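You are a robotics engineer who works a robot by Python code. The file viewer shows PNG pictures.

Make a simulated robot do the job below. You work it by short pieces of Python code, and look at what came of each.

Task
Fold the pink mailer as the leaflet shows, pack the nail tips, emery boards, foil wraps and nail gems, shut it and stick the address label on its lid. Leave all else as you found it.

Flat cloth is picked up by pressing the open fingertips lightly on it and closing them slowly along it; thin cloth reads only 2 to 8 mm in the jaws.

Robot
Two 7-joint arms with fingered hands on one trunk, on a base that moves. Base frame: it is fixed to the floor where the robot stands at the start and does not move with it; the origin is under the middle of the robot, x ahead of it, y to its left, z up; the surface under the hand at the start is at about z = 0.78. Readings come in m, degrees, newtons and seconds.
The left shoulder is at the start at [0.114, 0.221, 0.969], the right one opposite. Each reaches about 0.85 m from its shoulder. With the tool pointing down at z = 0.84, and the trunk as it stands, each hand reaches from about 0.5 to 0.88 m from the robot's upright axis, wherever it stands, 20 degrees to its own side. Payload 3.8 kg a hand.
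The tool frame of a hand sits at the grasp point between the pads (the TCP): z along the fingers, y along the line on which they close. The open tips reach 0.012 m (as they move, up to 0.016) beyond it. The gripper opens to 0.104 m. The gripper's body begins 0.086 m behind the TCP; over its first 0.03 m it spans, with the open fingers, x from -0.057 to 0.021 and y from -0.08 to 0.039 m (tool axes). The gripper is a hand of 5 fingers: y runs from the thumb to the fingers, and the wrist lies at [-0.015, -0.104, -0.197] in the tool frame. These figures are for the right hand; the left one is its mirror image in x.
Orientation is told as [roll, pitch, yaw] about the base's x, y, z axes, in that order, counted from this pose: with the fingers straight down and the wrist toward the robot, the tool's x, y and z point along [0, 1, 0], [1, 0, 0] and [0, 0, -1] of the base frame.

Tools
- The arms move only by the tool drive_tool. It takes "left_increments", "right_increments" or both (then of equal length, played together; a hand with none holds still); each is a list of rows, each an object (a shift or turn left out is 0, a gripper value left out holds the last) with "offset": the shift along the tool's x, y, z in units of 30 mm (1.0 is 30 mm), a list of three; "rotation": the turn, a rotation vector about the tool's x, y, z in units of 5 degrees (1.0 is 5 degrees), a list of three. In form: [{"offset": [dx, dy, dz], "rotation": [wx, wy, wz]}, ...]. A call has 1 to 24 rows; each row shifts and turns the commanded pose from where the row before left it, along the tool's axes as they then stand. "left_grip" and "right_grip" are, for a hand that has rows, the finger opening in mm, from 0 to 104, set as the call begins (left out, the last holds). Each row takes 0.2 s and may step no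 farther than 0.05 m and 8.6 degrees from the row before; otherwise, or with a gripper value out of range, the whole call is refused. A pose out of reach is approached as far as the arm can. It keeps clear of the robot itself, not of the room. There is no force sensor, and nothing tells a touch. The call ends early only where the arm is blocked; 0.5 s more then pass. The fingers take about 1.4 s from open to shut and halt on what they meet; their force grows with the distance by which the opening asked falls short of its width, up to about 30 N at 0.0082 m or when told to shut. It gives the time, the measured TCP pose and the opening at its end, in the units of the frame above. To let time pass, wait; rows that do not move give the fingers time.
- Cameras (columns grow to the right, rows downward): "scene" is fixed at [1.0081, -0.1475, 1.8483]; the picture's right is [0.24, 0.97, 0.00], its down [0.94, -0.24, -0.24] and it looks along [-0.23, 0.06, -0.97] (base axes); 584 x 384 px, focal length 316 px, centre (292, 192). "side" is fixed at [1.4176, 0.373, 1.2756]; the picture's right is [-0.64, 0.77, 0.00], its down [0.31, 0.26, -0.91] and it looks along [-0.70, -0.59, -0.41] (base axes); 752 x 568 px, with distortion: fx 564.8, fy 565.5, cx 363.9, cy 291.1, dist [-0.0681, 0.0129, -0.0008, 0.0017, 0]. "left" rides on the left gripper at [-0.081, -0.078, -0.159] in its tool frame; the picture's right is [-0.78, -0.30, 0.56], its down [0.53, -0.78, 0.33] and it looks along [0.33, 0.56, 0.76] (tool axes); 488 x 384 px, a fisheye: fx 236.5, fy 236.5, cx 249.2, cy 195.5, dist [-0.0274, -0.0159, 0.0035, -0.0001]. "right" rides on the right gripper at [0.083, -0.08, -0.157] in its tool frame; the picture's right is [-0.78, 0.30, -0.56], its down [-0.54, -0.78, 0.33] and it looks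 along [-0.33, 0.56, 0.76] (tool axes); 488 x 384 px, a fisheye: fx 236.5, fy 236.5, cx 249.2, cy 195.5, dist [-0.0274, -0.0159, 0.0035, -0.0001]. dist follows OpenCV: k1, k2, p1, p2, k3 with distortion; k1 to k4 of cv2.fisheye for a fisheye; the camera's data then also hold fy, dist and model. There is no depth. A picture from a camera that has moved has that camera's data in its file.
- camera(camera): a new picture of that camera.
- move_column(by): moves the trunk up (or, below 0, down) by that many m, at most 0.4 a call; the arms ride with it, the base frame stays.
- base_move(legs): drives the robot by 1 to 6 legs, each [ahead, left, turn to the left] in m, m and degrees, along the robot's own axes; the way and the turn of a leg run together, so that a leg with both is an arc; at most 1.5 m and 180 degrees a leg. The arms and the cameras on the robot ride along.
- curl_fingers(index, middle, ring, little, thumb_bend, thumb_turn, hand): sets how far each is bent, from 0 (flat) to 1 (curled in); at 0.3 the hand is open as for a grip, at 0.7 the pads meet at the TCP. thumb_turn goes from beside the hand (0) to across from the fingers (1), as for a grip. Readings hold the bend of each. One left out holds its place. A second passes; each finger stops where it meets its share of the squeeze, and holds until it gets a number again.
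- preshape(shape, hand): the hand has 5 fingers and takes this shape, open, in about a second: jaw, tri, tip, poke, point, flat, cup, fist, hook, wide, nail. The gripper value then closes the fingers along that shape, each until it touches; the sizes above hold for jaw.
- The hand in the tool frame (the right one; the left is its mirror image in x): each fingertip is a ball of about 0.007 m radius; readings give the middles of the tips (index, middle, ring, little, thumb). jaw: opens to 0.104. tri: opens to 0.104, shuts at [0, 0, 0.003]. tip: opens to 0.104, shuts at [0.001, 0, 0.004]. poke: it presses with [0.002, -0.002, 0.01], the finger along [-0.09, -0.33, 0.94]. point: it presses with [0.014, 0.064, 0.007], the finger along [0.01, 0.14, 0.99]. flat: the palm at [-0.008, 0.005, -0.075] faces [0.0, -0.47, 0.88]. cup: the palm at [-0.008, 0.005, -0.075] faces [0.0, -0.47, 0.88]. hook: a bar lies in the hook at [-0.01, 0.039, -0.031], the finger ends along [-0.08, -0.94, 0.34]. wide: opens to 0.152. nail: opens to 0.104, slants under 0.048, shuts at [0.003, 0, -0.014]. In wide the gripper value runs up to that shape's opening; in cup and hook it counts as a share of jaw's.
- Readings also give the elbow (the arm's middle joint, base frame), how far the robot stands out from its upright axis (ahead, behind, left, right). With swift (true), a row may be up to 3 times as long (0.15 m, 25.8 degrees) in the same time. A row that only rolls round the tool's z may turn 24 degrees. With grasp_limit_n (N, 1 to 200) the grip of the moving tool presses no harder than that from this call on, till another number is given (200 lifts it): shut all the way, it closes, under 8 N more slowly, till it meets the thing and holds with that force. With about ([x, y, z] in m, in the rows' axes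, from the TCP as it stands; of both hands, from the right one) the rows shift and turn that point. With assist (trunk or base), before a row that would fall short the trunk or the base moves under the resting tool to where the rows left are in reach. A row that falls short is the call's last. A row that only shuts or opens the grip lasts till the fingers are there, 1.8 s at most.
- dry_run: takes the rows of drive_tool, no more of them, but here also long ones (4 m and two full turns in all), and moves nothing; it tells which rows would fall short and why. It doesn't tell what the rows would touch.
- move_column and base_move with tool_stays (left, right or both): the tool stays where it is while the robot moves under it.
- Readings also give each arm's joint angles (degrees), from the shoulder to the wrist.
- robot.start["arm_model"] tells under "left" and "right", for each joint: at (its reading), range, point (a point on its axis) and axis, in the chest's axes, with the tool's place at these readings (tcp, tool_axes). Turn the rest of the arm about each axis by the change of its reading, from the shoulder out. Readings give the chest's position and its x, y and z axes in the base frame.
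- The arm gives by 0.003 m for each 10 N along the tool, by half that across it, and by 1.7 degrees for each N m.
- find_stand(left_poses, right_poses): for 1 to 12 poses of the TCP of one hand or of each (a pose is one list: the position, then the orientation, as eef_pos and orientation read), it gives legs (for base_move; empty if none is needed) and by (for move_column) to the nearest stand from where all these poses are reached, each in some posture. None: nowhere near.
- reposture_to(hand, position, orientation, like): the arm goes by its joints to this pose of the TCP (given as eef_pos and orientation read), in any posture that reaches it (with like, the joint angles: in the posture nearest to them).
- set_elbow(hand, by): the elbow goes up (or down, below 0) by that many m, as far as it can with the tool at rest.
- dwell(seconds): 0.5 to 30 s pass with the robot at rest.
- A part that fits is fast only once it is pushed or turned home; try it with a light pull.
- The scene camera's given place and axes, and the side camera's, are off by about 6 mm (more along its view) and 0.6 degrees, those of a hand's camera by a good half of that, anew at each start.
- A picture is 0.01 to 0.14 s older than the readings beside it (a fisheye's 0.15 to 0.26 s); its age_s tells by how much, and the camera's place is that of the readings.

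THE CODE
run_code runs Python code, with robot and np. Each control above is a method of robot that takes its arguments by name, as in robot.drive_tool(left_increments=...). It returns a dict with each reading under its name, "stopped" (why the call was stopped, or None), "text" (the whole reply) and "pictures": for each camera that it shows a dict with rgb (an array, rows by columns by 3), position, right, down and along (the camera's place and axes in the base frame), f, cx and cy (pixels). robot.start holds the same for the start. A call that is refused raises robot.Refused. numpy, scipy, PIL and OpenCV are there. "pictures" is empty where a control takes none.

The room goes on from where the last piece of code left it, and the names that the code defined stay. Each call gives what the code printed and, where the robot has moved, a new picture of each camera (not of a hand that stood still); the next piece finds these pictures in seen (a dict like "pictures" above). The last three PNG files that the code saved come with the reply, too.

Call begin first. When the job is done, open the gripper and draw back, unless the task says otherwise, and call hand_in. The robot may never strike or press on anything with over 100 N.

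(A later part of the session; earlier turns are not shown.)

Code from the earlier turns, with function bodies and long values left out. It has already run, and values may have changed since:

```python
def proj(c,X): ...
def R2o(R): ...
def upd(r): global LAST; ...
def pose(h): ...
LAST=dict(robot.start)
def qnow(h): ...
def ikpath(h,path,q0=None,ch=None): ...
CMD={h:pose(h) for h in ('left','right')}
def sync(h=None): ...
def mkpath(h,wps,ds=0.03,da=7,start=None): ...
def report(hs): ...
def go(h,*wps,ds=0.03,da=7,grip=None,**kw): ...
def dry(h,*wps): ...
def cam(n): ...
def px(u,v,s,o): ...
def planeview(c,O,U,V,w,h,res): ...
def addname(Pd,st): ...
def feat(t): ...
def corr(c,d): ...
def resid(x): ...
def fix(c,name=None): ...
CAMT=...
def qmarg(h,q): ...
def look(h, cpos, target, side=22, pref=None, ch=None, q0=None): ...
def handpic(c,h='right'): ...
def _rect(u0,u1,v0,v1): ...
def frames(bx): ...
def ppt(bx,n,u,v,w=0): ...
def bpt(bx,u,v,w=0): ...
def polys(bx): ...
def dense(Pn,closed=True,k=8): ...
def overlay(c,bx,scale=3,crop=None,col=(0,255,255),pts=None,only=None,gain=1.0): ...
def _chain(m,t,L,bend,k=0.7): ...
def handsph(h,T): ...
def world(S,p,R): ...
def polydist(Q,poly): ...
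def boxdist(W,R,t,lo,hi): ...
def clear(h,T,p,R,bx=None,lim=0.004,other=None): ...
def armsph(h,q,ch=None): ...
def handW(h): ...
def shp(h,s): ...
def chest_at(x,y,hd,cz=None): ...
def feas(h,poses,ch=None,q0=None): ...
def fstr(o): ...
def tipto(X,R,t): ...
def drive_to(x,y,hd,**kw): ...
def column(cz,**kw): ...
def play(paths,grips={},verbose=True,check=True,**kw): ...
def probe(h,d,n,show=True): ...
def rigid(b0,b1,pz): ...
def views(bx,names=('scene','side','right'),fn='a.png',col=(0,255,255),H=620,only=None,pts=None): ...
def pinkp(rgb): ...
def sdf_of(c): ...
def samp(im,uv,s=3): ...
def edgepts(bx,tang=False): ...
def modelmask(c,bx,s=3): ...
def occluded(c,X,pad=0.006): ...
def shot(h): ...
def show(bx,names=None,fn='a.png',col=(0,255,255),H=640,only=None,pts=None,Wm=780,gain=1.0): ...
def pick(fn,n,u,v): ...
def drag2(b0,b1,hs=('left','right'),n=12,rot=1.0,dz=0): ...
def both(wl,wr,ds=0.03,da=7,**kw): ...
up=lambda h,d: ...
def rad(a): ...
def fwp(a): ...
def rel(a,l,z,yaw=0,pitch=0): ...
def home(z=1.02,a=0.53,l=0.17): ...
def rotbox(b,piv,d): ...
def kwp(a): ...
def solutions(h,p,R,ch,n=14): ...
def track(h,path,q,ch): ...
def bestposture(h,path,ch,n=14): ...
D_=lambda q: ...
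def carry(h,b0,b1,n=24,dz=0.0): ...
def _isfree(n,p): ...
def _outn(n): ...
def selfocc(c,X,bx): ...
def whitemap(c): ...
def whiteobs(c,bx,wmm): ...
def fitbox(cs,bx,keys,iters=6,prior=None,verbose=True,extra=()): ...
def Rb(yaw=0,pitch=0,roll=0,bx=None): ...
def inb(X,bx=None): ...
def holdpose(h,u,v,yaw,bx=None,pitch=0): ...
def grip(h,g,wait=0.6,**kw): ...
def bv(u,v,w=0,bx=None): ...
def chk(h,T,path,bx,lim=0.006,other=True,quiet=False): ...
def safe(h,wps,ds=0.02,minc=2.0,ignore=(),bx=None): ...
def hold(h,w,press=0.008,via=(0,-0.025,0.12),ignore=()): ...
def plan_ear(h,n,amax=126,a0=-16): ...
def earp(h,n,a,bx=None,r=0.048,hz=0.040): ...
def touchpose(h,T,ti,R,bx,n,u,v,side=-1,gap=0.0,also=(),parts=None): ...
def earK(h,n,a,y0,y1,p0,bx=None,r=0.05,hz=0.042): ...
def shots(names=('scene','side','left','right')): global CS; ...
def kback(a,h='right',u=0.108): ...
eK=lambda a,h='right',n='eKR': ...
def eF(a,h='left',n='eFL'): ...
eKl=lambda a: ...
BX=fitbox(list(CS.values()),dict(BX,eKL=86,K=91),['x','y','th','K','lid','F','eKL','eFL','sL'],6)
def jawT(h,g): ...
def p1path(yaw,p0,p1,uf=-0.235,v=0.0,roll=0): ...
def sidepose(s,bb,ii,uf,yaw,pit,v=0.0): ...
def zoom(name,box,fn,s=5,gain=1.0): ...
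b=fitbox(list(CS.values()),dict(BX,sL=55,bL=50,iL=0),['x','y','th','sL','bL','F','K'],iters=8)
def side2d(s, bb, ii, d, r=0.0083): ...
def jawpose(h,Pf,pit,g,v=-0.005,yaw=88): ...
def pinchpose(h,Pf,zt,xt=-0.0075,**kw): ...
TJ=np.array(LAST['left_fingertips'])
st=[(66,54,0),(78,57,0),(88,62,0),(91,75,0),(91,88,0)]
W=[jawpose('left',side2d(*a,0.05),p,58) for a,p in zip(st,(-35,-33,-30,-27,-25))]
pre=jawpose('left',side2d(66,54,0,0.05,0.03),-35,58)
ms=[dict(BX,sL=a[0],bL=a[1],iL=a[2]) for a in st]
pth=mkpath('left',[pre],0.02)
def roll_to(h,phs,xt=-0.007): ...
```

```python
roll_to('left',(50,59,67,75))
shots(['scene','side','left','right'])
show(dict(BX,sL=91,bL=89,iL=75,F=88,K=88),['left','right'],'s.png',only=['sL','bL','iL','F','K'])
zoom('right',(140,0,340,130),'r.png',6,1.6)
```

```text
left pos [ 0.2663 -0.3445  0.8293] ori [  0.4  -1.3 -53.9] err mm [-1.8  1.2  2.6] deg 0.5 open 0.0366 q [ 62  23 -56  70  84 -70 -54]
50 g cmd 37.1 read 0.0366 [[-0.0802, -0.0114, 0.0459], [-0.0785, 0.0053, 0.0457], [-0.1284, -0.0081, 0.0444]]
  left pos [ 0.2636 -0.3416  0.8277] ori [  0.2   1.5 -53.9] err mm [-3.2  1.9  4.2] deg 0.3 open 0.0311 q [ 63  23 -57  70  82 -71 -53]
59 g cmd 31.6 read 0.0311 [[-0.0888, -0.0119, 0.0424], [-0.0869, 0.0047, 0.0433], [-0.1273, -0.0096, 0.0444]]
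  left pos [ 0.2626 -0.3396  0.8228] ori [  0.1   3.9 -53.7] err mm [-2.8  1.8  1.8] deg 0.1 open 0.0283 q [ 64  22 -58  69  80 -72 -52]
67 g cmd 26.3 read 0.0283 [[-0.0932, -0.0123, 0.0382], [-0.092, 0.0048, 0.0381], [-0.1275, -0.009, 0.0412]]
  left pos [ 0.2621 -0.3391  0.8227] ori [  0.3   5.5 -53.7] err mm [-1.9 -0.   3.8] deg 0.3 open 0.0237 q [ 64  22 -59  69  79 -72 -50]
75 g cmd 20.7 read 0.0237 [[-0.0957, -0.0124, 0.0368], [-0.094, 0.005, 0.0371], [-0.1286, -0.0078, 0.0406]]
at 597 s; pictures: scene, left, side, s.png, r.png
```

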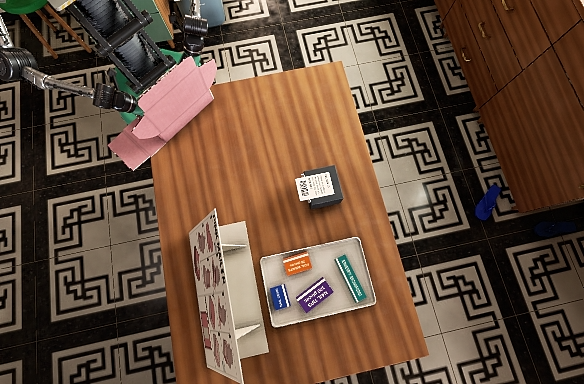

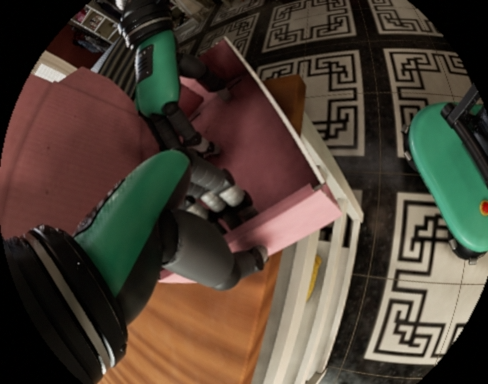

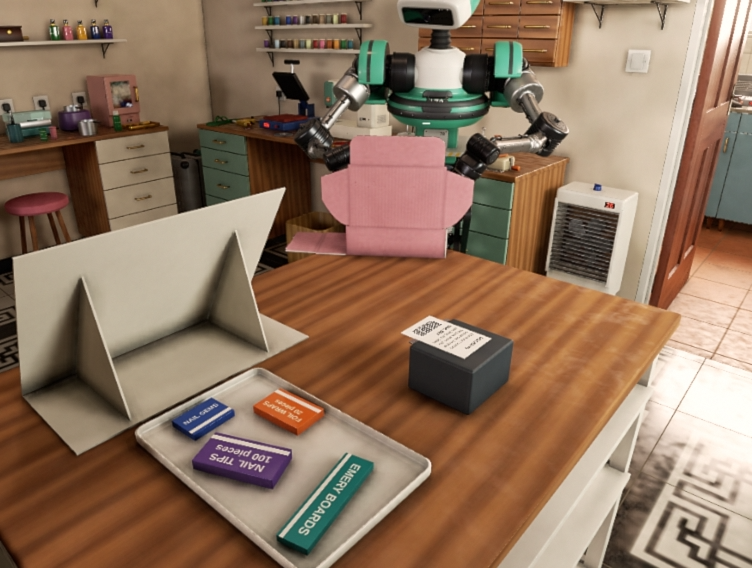

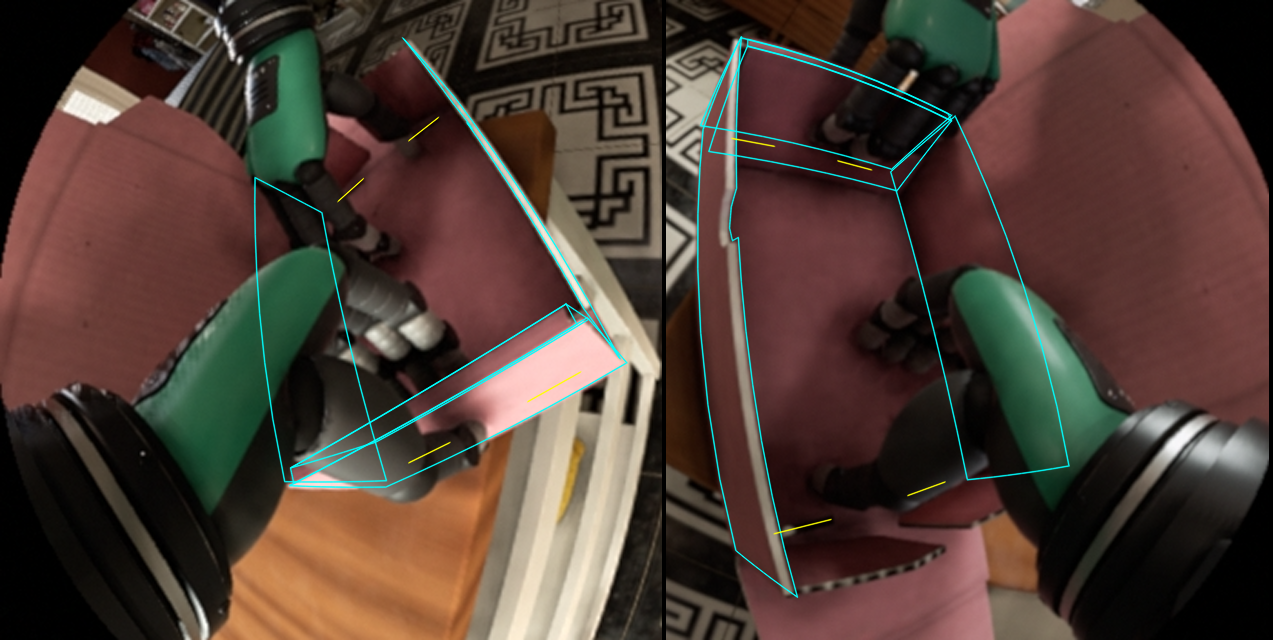

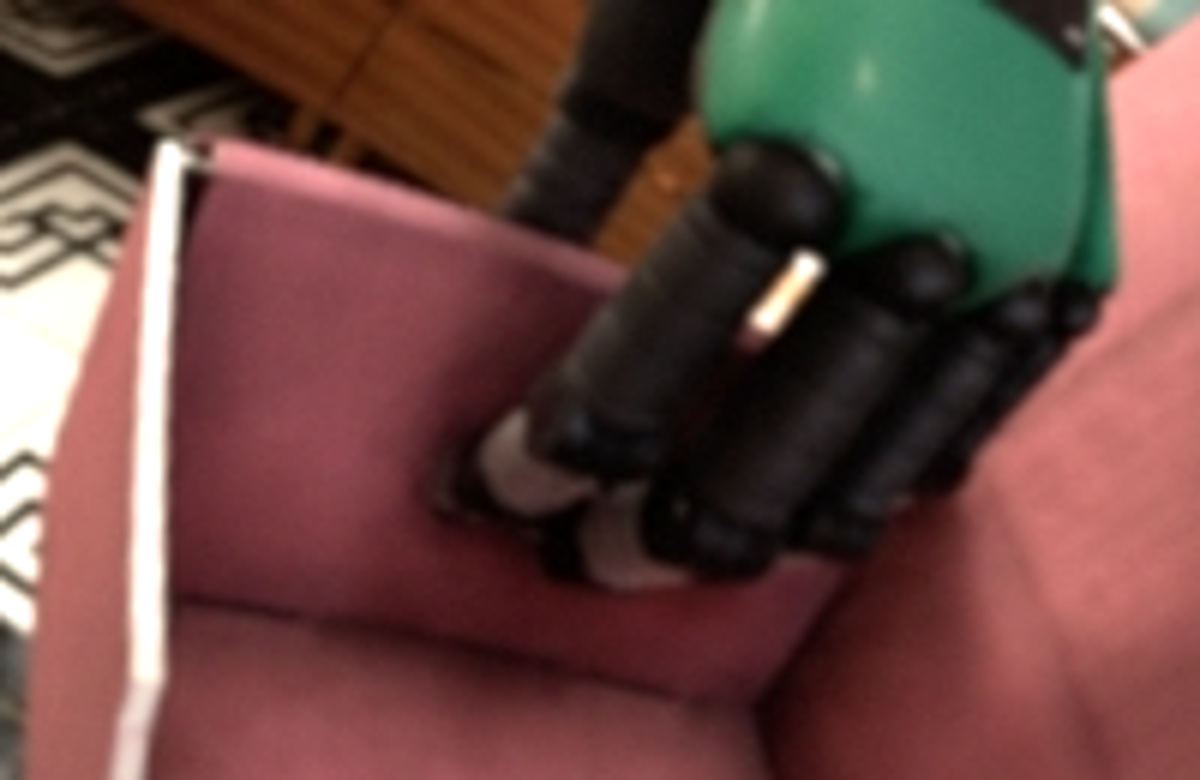

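```python
roll_to('left',(83,90))
shots(['scene','side','left','right'])
zoom('right',(140,0,340,130),'r0.png',6,1.6)
grip('left',0,wait=1.0)
shots(['scene','side','left','right'])
show(dict(BX,sL=90,bL=90,iL=90,F=88,K=88),['left','right'],'s.png',only=['sL','bL','iL','F','K'])
zoom('right',(140,0,340,130),'r.png',6,1.6)
```

```text
left pos [ 0.2613 -0.3385  0.8235] ori [  0.4   6.2 -53.9] err mm [-1.1 -1.9  6.3] deg 0.5 open 0.0215 q [ 64  22 -59  69  79 -73 -50]
83 g cmd 14.9 read 0.0215 [[-0.0976, -0.0129, 0.0383], [-0.0949, 0.0046, 0.0378], [-0.127, -0.009, 0.042]]
  left pos [ 0.2612 -0.3372  0.8227] ori [  0.4   5.2 -54.3] err mm [ 0.2 -2.8  6.5] deg 1.0 open 0.019 q [ 64  22 -59  69  80 -72 -52]
90 g cmd 9.7 read 0.019 [[-0.0984, -0.0114, 0.0378], [-0.097, 0.0049, 0.0379], [-0.1264, -0.0071, 0.0408]]
left opening 0.0187 [[-0.005, 0.0151, 0.0025], [0.0113, 0.0169, 0.0024], [0.0274, 0.0159, 0.0006], [0.0431, 0.0164, -0.0121], [0.0, -0.013, 0.0021]]
at 601 s; pictures: scene, side, r0.png, s.png, r.png
```

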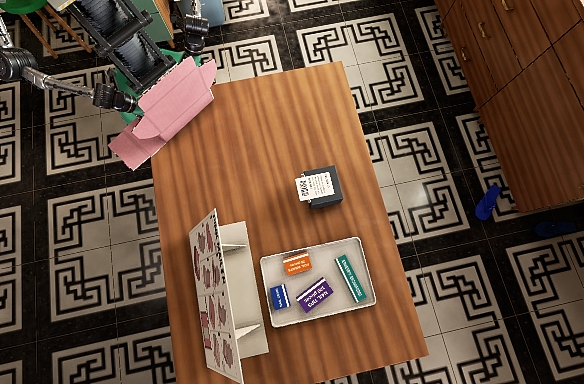

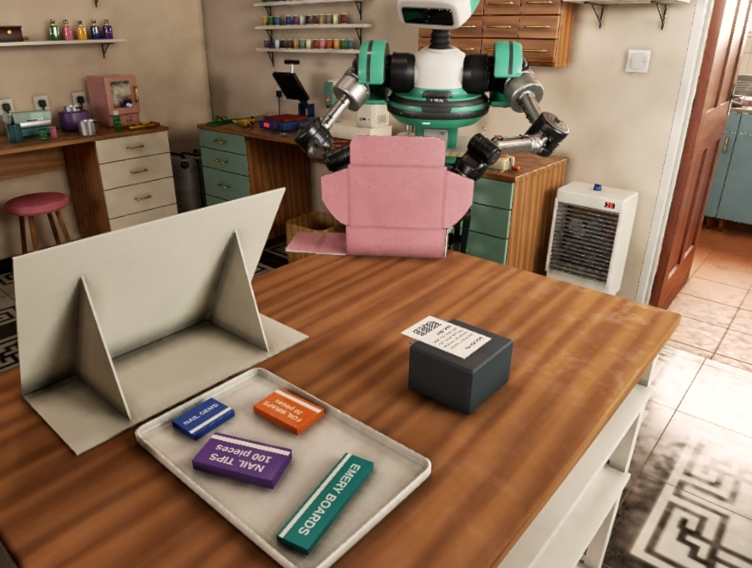

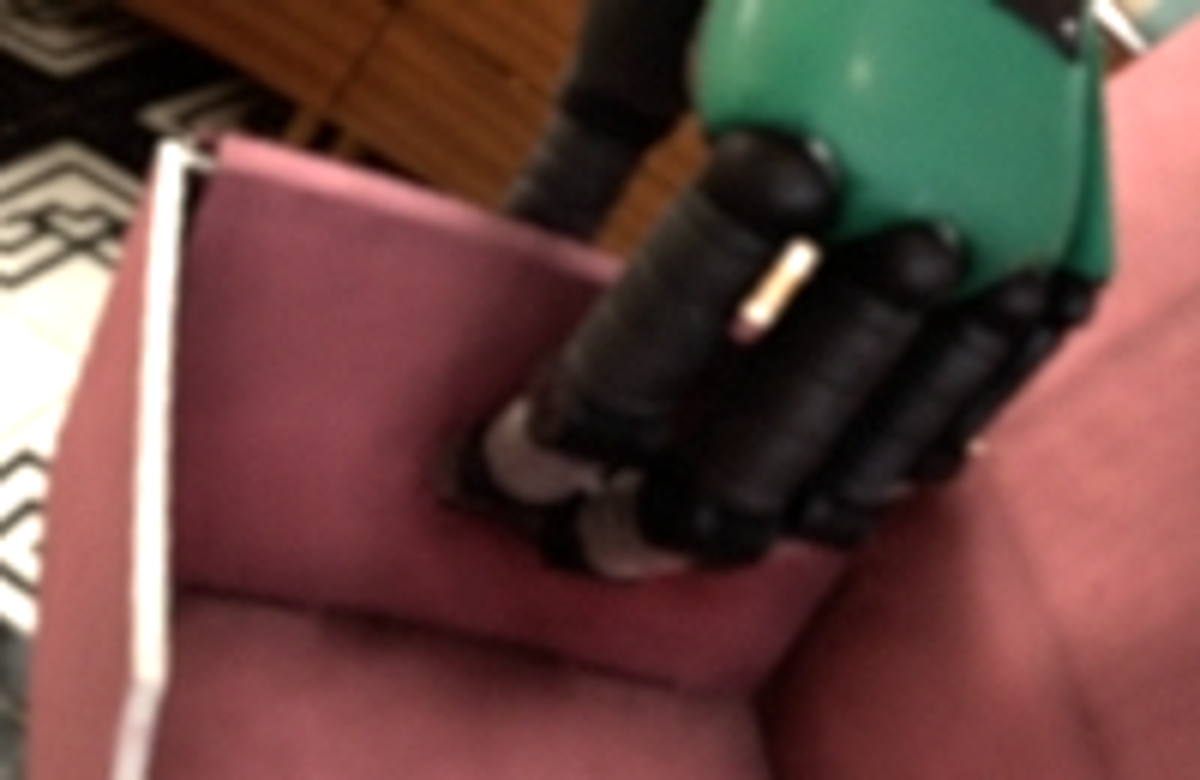

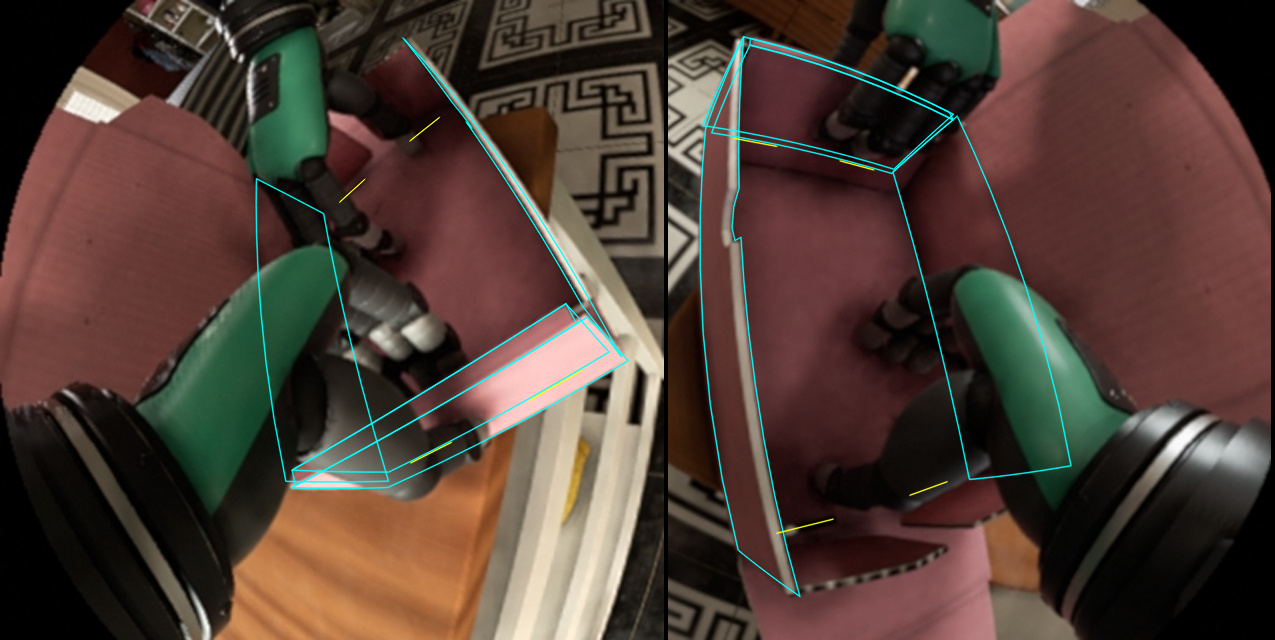

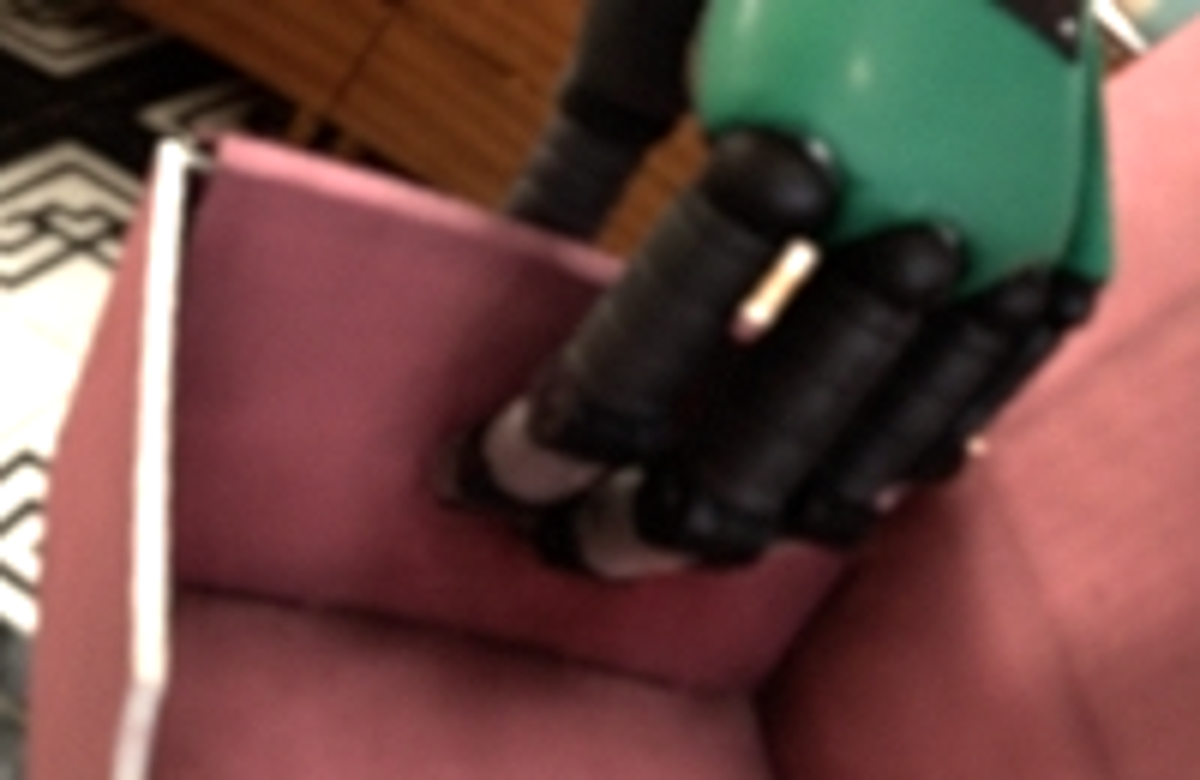

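```python
def rep(h):
    print('open',LAST[h+'_opening'],np.round([inb(pose(h)[0]+pose(h)[1]@np.array(LAST[h+'_fingertips'][k])) for k in (0,1,4)],4).tolist())
for k in range(3):
    go('left',up('left',0.0035),ds=0.002); upd(robot.dwell(seconds=0.5)); rep('left')
shots(['scene','side','left','right'])
show(dict(BX,sL=90,bL=90,iL=90,F=88,K=88),['left','right'],'s.png',only=['sL','bL','iL','F','K'])
zoom('right',(140,0,340,130),'r.png',6,1.6)
```

```text
left pos [ 0.2608 -0.3367  0.8228] ori [  0.4   5.3 -54.2] err mm [-0.2 -2.3  3.1] deg 0.9 open 0.019 q [ 64  22 -59  69  80 -73 -51]
open 0.019 [[-0.099, -0.0129, 0.0388], [-0.0977, 0.0034, 0.0388], [-0.1272, -0.0086, 0.0415]]
  left pos [ 0.2589 -0.3348  0.8246] ori [  0.1   5.7 -53.8] err mm [-2.1 -0.4  1.4] deg 0.2 open 0.0134 q [ 64  22 -59  69  80 -73 -51]
open 0.0092 [[-0.1083, -0.0146, 0.0405], [-0.1078, 0.0059, 0.0399], [-0.1261, -0.0069, 0.0419]]
  left pos [ 0.2576 -0.3345  0.8258] ori [  0.    5.8 -54. ] err mm [-3.4 -0.1 -0.9] deg 0.3 open 0.009 q [ 64  22 -59  69  80 -73 -51]
open 0.009 [[-0.1091, -0.017, 0.0412], [-0.108, 0.0034, 0.0416], [-0.1263, -0.0094, 0.0436]]
at 606 s; pictures: scene, left, side, s.png, r.png
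```

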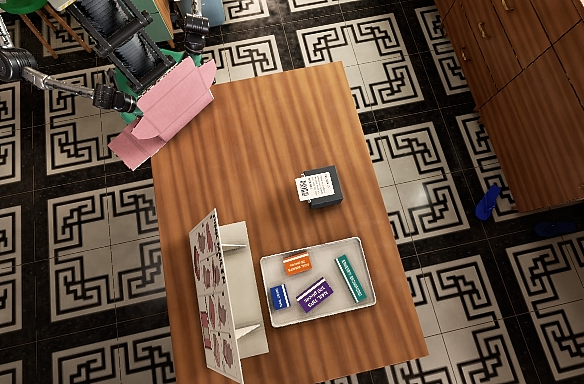

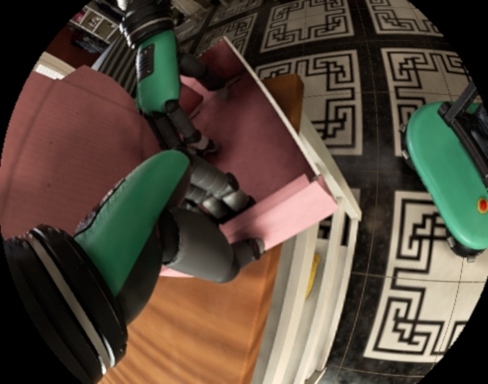

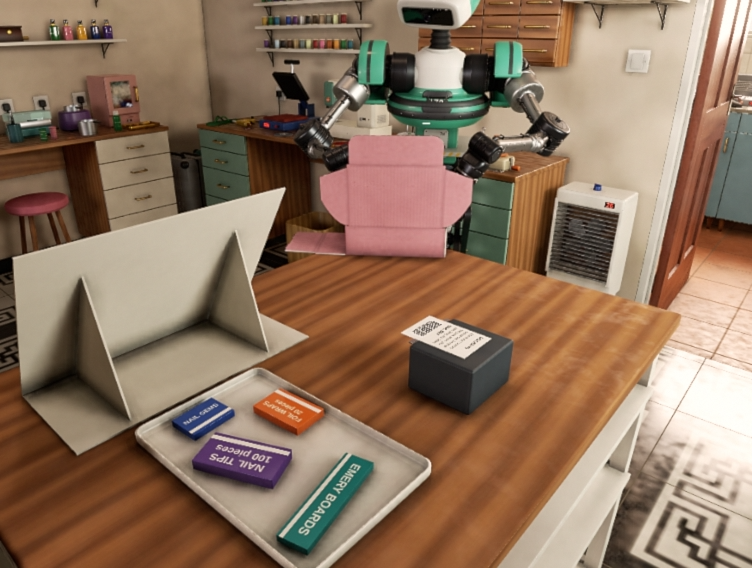

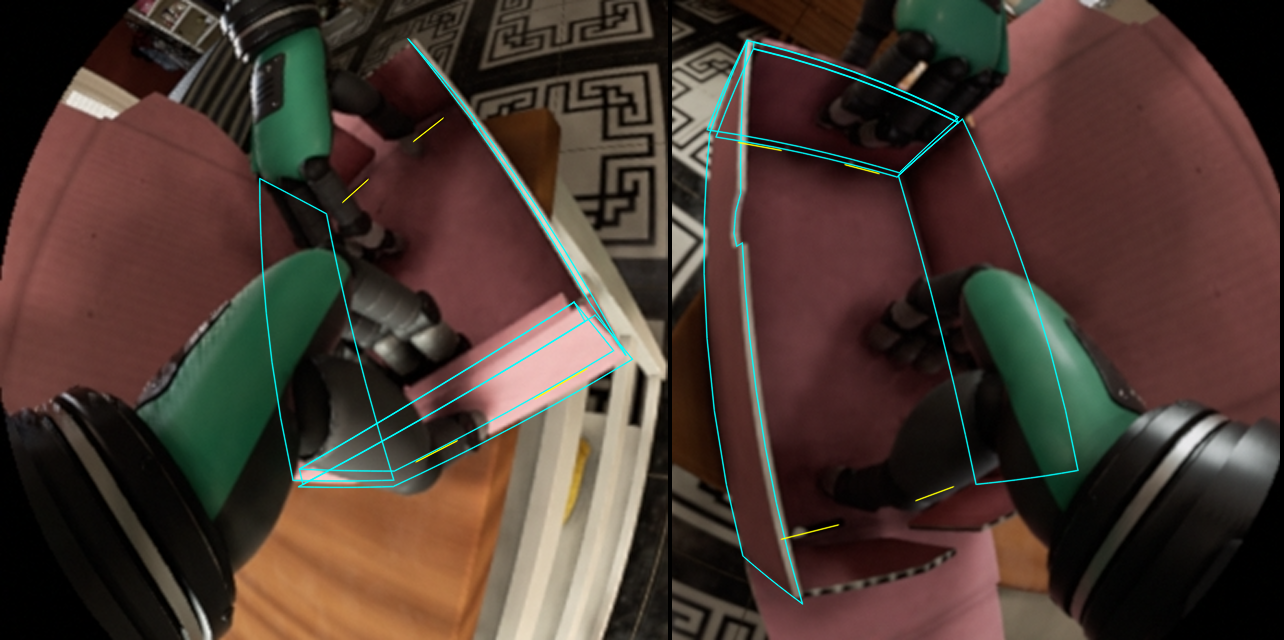

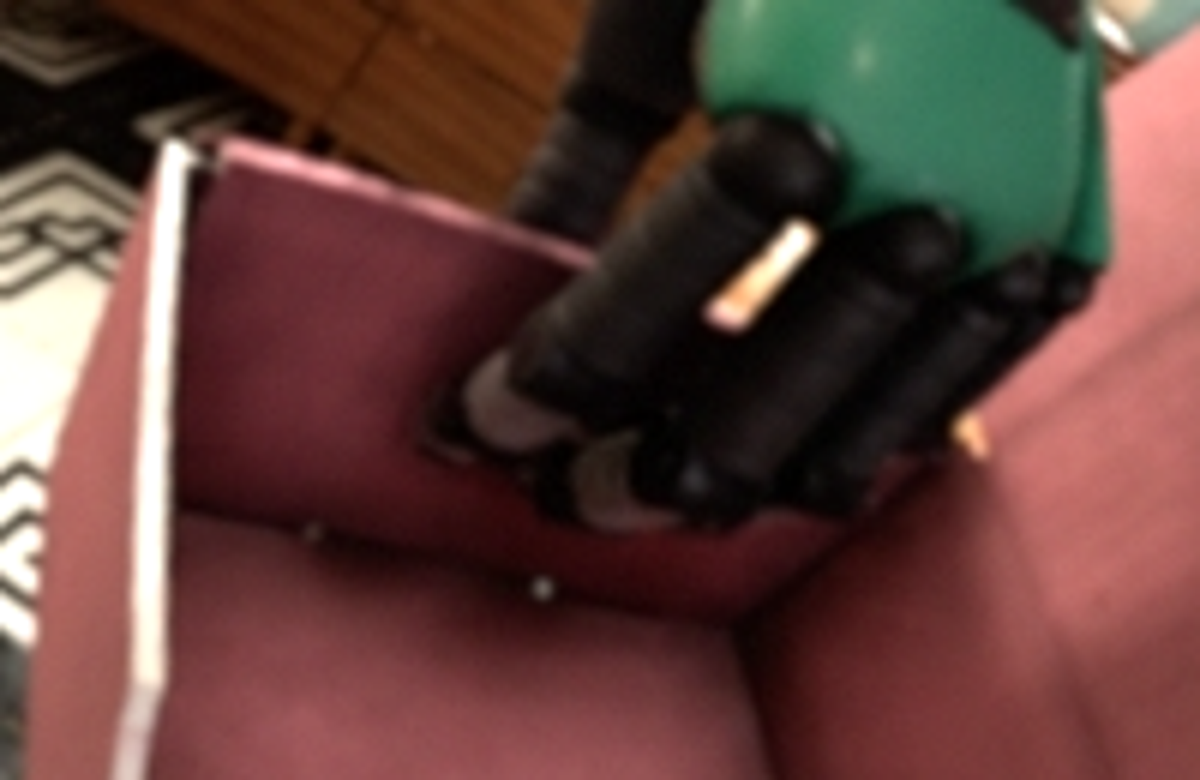

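```python
go('left',(CMD['left'][0]+bv(-0.002,0,-0.005),None),ds=0.002); upd(robot.dwell(seconds=1.0)); rep('left')
shots(['right']); zoom('right',(140,0,340,130),'r0.png',6,1.6)
grip('left',8,wait=0.5); grip('left',14,wait=0.5); grip('left',24,wait=0.5)
shots(['scene','side','left','right'])
show(dict(BX,sL=90,bL=90,iL=90,F=88,K=88),['left','right'],'s.png',only=['sL','bL','iL','F','K'])
zoom('right',(140,0,340,130),'r.png',6,1.6)
```

```text
left pos [ 0.2591 -0.3339  0.8233] ori [  0.1   5.6 -54.1] err mm [-0.8 -1.2  1.6] deg 0.5 open 0.0086 q [ 64  23 -58  69  80 -73 -51]
open 0.0082 [[-0.1083, -0.0145, 0.0387], [-0.1072, 0.003, 0.0377], [-0.1256, -0.0081, 0.0411]]
left opening 0.01 [[-0.0083, 0.0112, 0.0026], [0.0109, 0.0118, 0.0037], [0.0272, 0.0124, 0.0002], [0.0422, 0.0097, -0.0118], [-0.0008, -0.0114, 0.0022]]
left opening 0.0146 [[-0.0084, 0.0134, 0.0037], [0.011, 0.0141, 0.004], [0.0267, 0.0143, 0.0008], [0.0418, 0.0129, -0.0119], [0.0003, -0.0118, 0.0019]]
left opening 0.0218 [[-0.0064, 0.0191, 0.0048], [0.0111, 0.0196, 0.0045], [0.0273, 0.0184, -0.0002], [0.0427, 0.0209, -0.012], [0.0002, -0.0191, 0.0035]]
at 613 s; pictures: scene, left, side, r0.png, s.png, r.png
```

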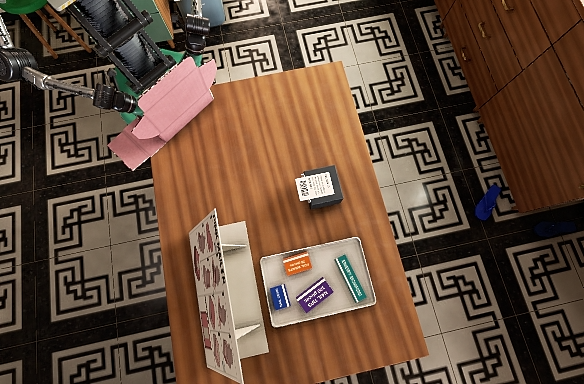

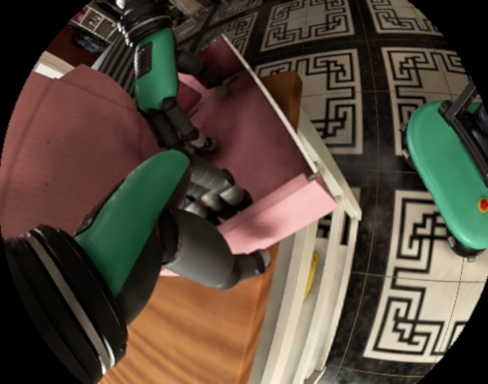

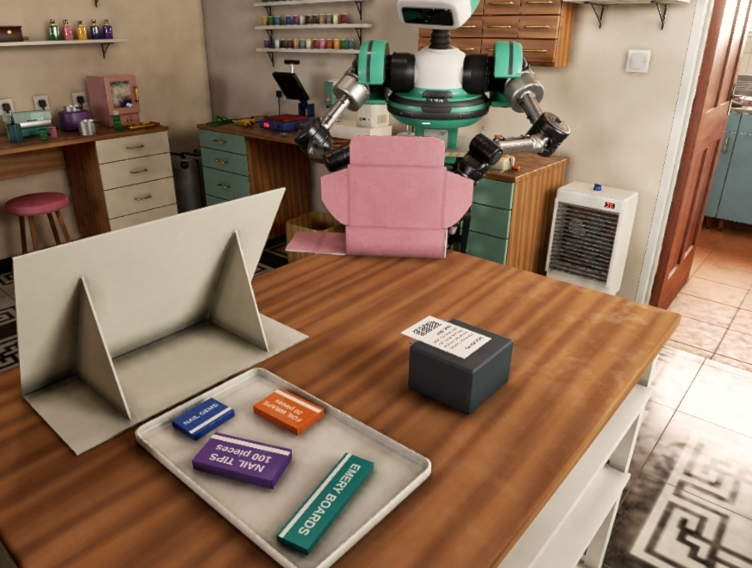

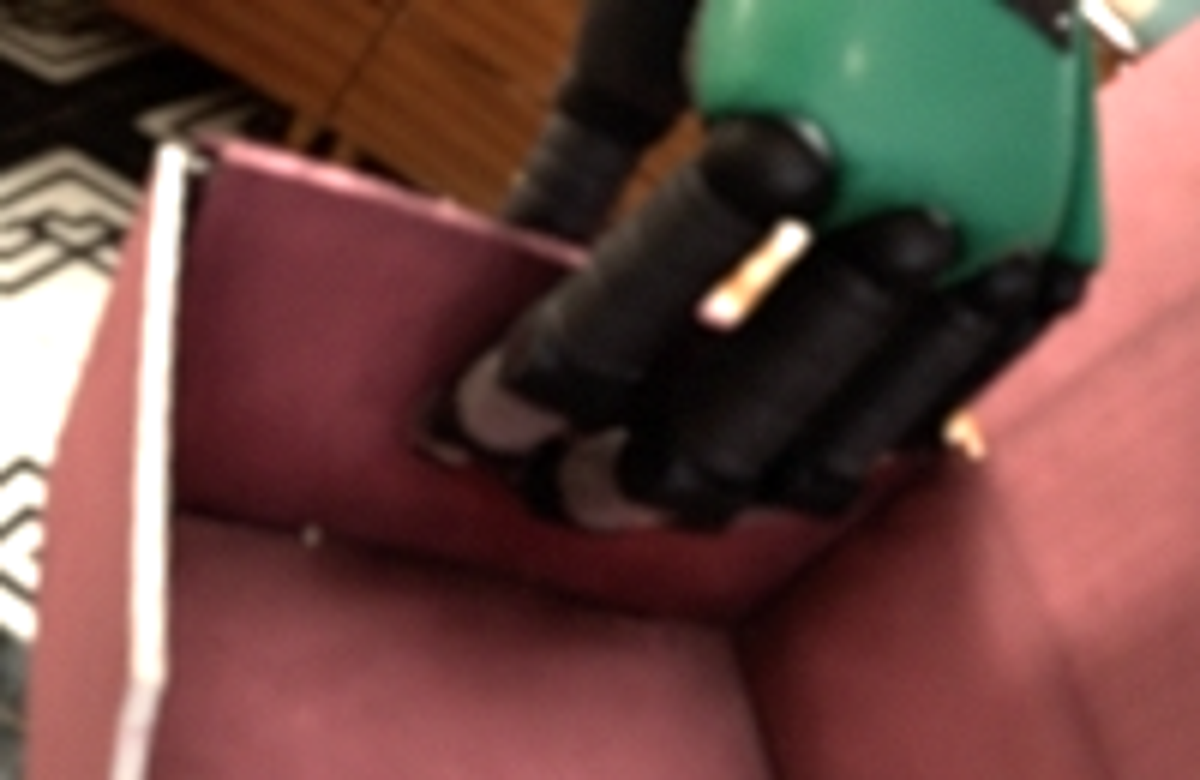

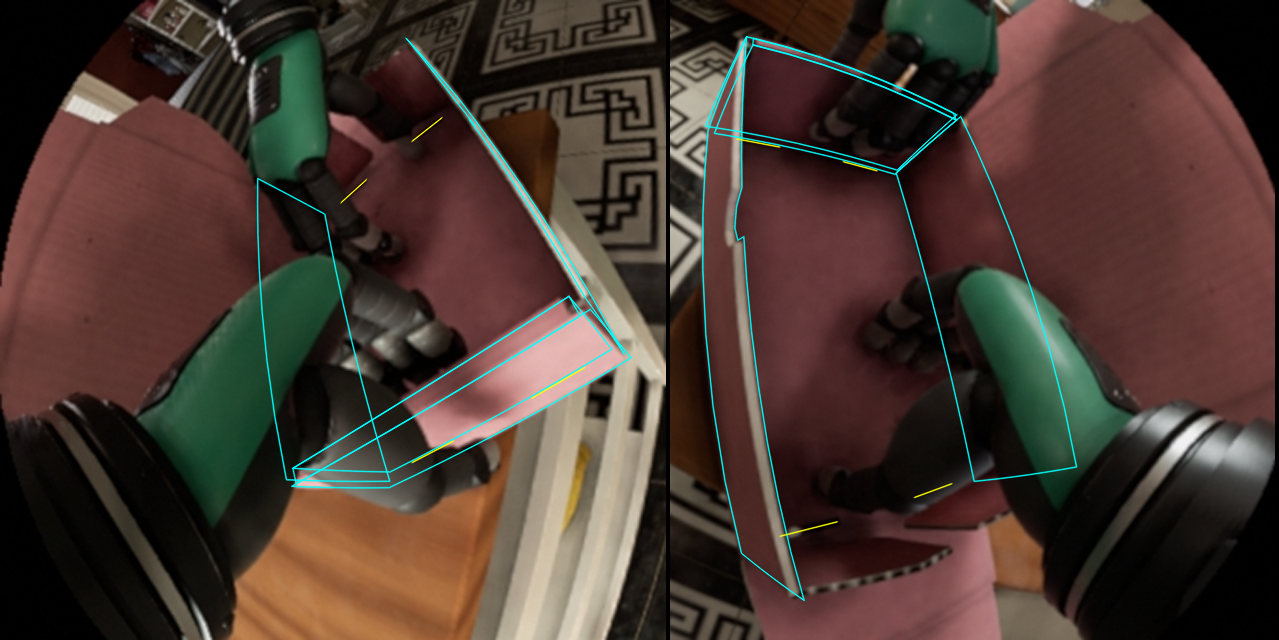

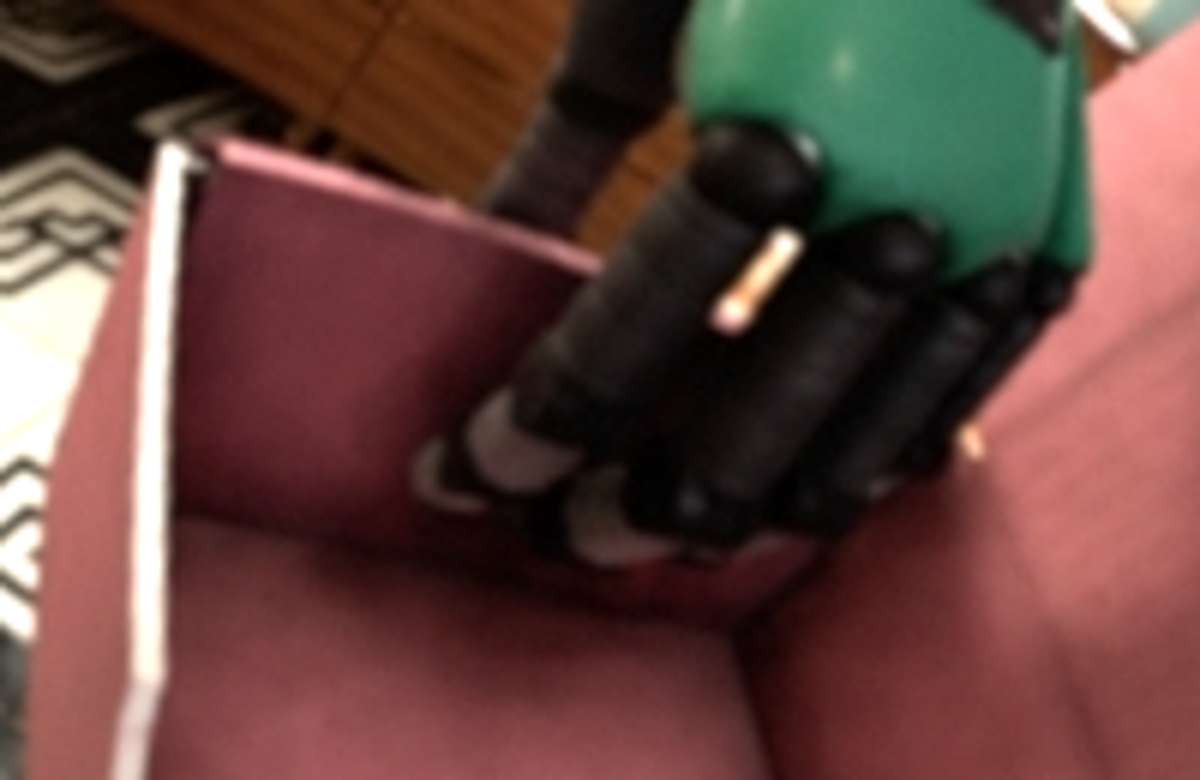

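```python
grip('left',40,wait=0.4)
go('left',up('left',0.07),(CMD['left'][0]+bv(-0.06,-0.01,0.09),Rb(-65,-10)),ds=0.015)
upd(robot.dwell(seconds=2))
shots(['scene','side','left','right'])
b=fitbox(list(CS.values()),dict(BX,sL=90,bL=90,iL=90,F=87,K=87),['x','y','th','sL','F','K','lid'],iters=6)
show(b,['left','right'],'s.png',only=['sL','bL','iL','F','K','lid'])
zoom('right',(140,0,340,130),'r.png',6,1.6)
```

```text
Traceback (most recent call last):
  File "code109", line 1, in <module>
    grip('left',40,wait=0.4)
    ~~~~^^^^^^^^^^^^^^^^^^^^
  File "code68", line 4, in grip
    if wait: upd(robot.dwell(seconds=wait))
                 ~~~~~~~~~~~^^^^^^^^^^^^^^
Refused: 0.4 is not a number from 0.5 to 30
at 614 s; pictures: scene, left, side
```

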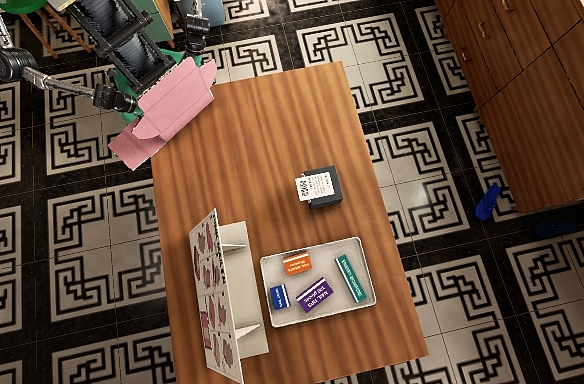

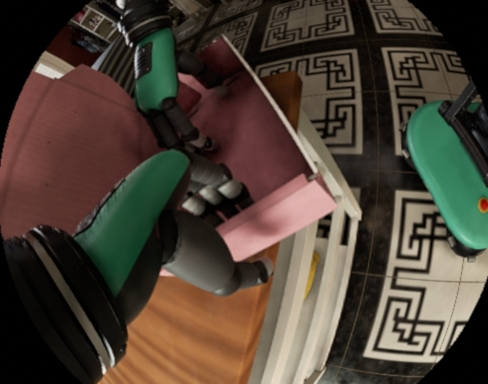

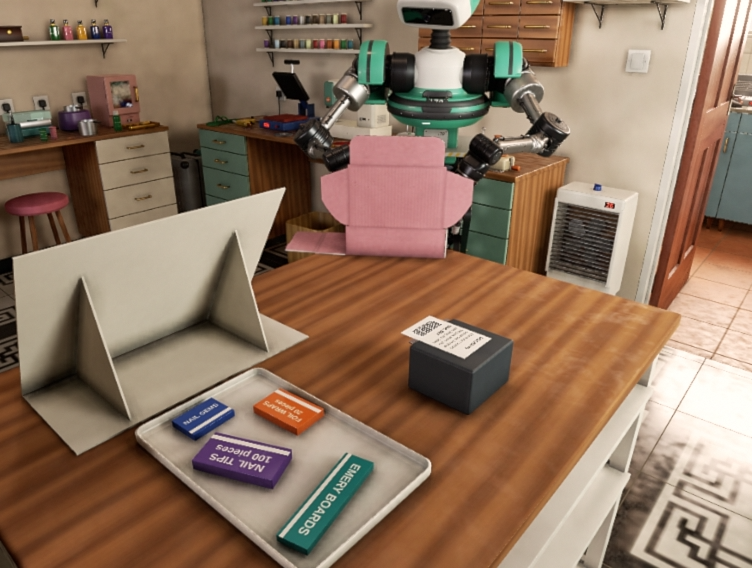

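```python
upd(robot.dwell(seconds=0.5))
go('left',up('left',0.07),(CMD['left'][0]+bv(-0.06,-0.01,0.09),Rb(-65,-10)),ds=0.015)
upd(robot.dwell(seconds=2))
shots(['scene','side','left','right'])
b=fitbox(list(CS.values()),dict(BX,sL=90,bL=90,iL=90,F=87,K=87),['x','y','th','sL','F','K','lid'],iters=6)
show(b,['left','right'],'s.png',only=['sL','bL','iL','F','K','lid'])
zoom('right',(140,0,340,130),'r.png',6,1.6)
```

```text
left pos [ 0.2164 -0.2899  0.9127] ori [  0.1 -10.4 -30.9] err mm [-1.5 -1.1  1. ] deg 0.4 open 0.0381 q [ 54  45 -46  98  82 -60 -28]
fit x=0.3299 y=-0.4283 th=-55.9(0) sL=86.7(1) F=87.4(0) K=88.8(1) lid=-4.2(1) | n [189, 222, 191, 143] [0, 0, 28, 35] med 1.00
at 619 s; pictures: scene, left, side, s.png, r.png
```

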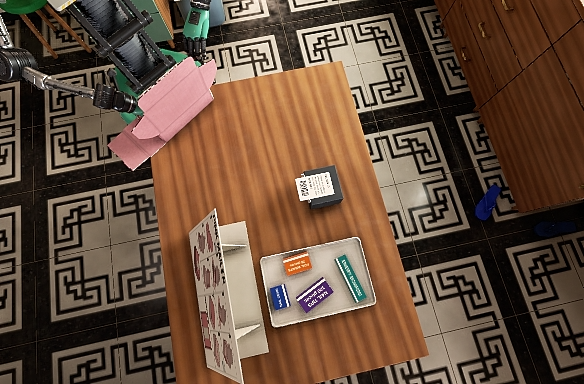

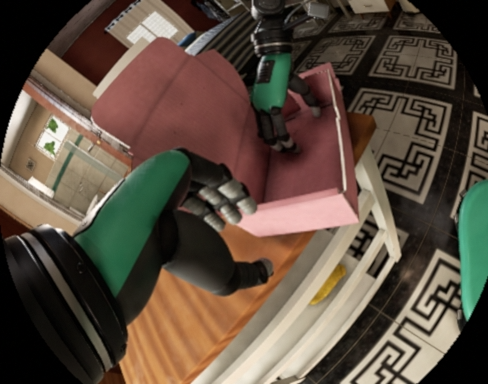

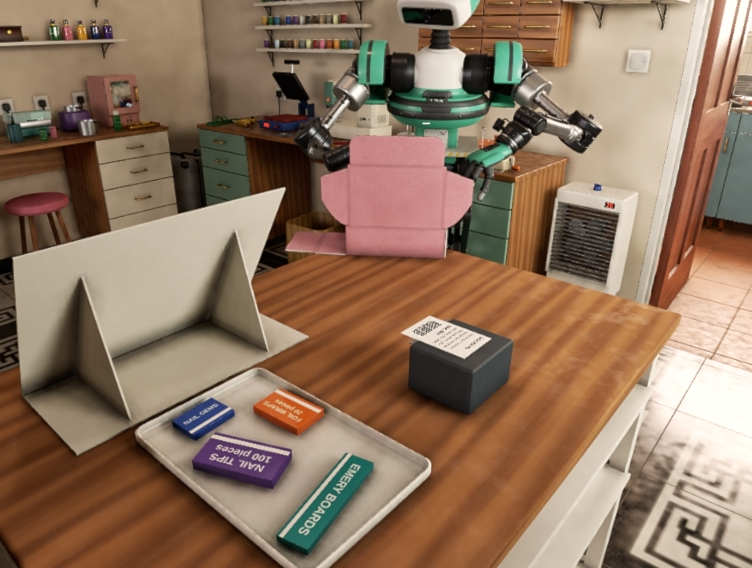

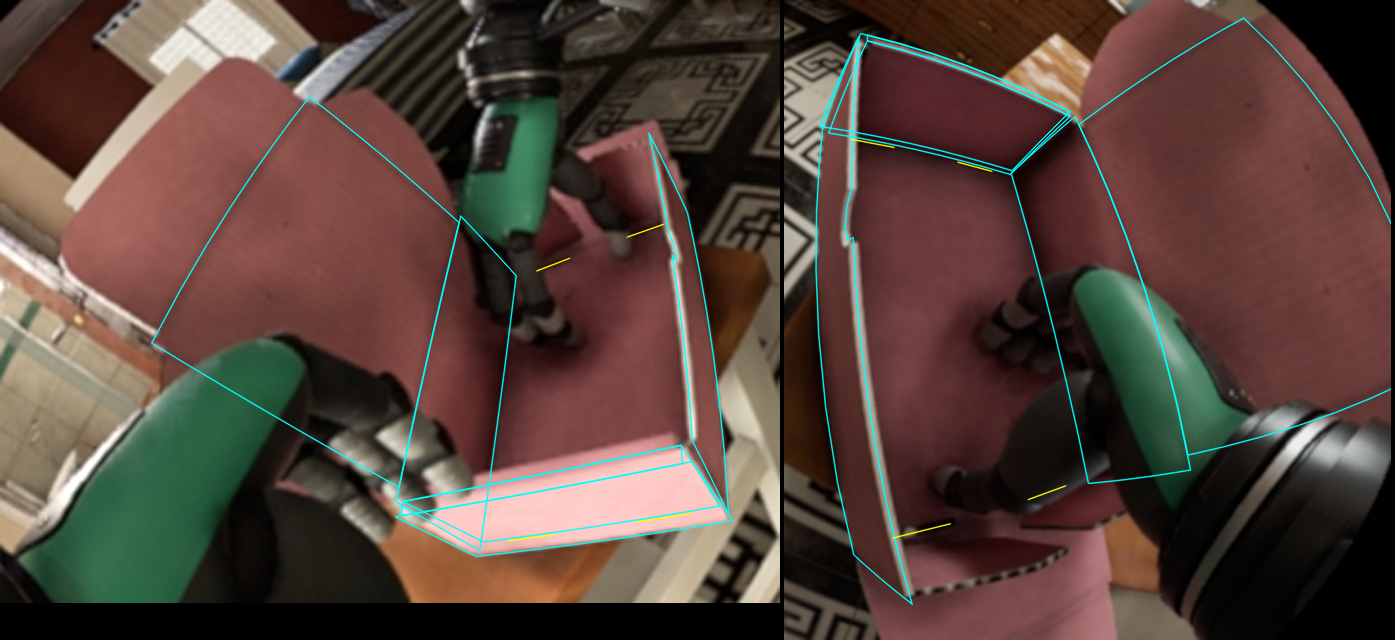

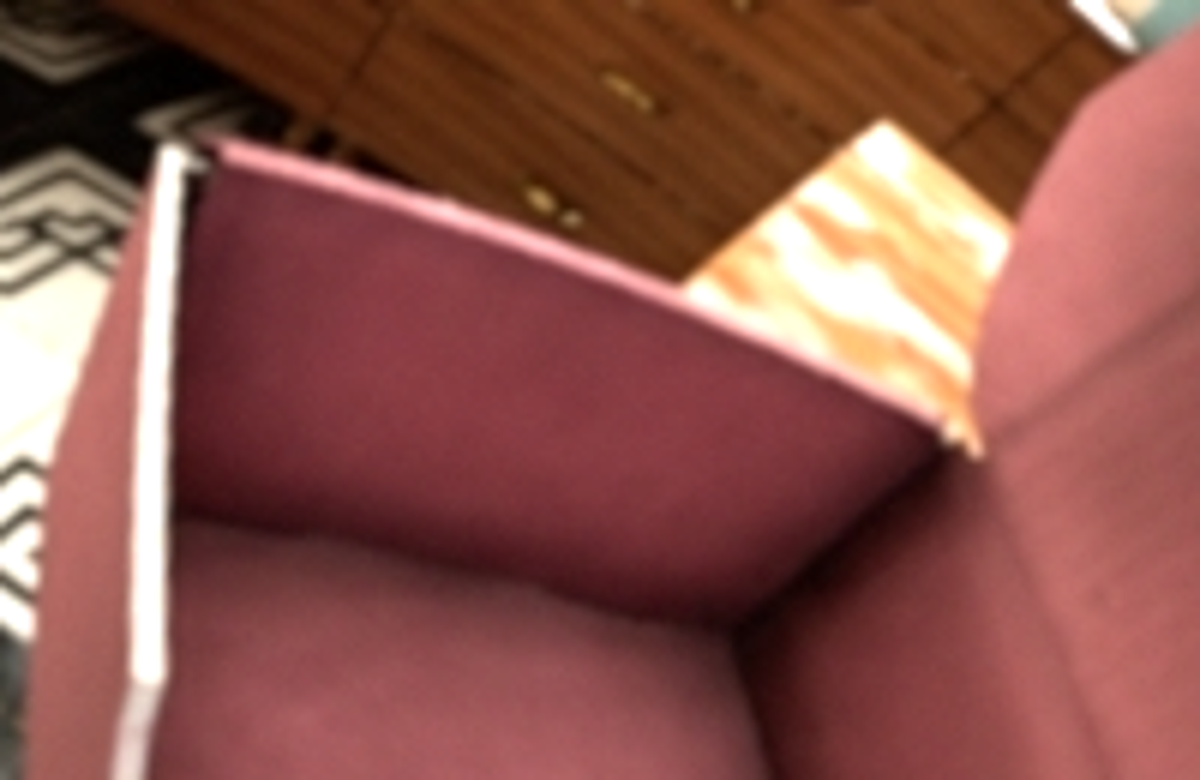

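```python
BX.update(x=0.3302,y=-0.4278,th=-55.85,F=87.4,K=88,lid=-3,sL=90,bL=90,iL=90)
tgt=bpt(BX,-0.114,-0.04,0)
w=look('left',bpt(BX,-0.30,-0.14,-0.10),tgt,side=22,pref=Rb(-60,-45))
print(inb(w[0]),R2o(w[1]))
wps=[(bpt(BX,-0.27,-0.04,0.10),Rb(-60,-25)),(bpt(BX,-0.27,-0.06,-0.04),Rb(-60,-40)),w]
pth=mkpath('left',wps,0.025); c=chk('left',LAST['left_fingertips'],pth,BX,0.04)
```

```text
[-0.1976  0.0032 -0.0167] [ 147.6966  -88.2654 -176.0274]
left 19 clear {'table': ('ring3', 29.6, 18)} ik 0.0624 marg 14
at 619 s; pictures: none, as the robot has not moved
```

```python
R=Rb(-55,-38)
for dz in (-0.12,-0.15,-0.18):
    w=(bpt(BX,-0.26,-0.05,dz),R)
    wps=[(bpt(BX,-0.26,-0.04,0.10),Rb(-60,-25)),w]
    pth=mkpath('left',wps,0.025); c=chk('left',LAST['left_fingertips'],pth,BX,0.06)
    print(inb(w[0]+R@CAMT['left'][0]))
```

```text
left 13 clear {'dL': ('little2', 49.4, 0)} ik 0.0000 marg 39
[-0.3441 -0.2078 -0.0427]
left 15 clear {'dL': ('little2', 49.4, 0)} ik 0.0000 marg 36
[-0.3441 -0.2078 -0.0727]
left 16 clear {'dL': ('little2', 49.4, 0)} ik 0.0000 marg 35
[-0.3441 -0.2078 -0.1027]
at 619 s; pictures: none, as the robot has not moved
```

```python
play({'left':pth})
shots(['left'])
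c=CS['left']; uv=proj(c,bpt(BX,-0.114,-0.04,0)); print(uv)
u0,v0=[int(x) for x in np.ravel(uv)[:2]]
zoom('left',(max(0,u0-70),max(0,v0-60),u0+70,v0+50),'l.png',8,2.2)
go('left',wps[0],ds=0.03)
```

```text
left pos [ 0.1431 -0.2424  0.6024] ori [ -0.1 -38.4 -20.8] err mm [ 0.2 -1.7  1.4] deg 0.4 open 0.0381 q [  22   20  -16   41  125  -56 -123]
[[216.0816  34.2999]]
  left pos [ 0.1494 -0.2373  0.8812] ori [  0.2 -25.2 -25.9] err mm [-1.7 -2.2  0.2] deg 0.3 open 0.0381 q [ 28  60 -30 104 105 -40 -51]
at 626 s; pictures: scene, left, side, l.png
```

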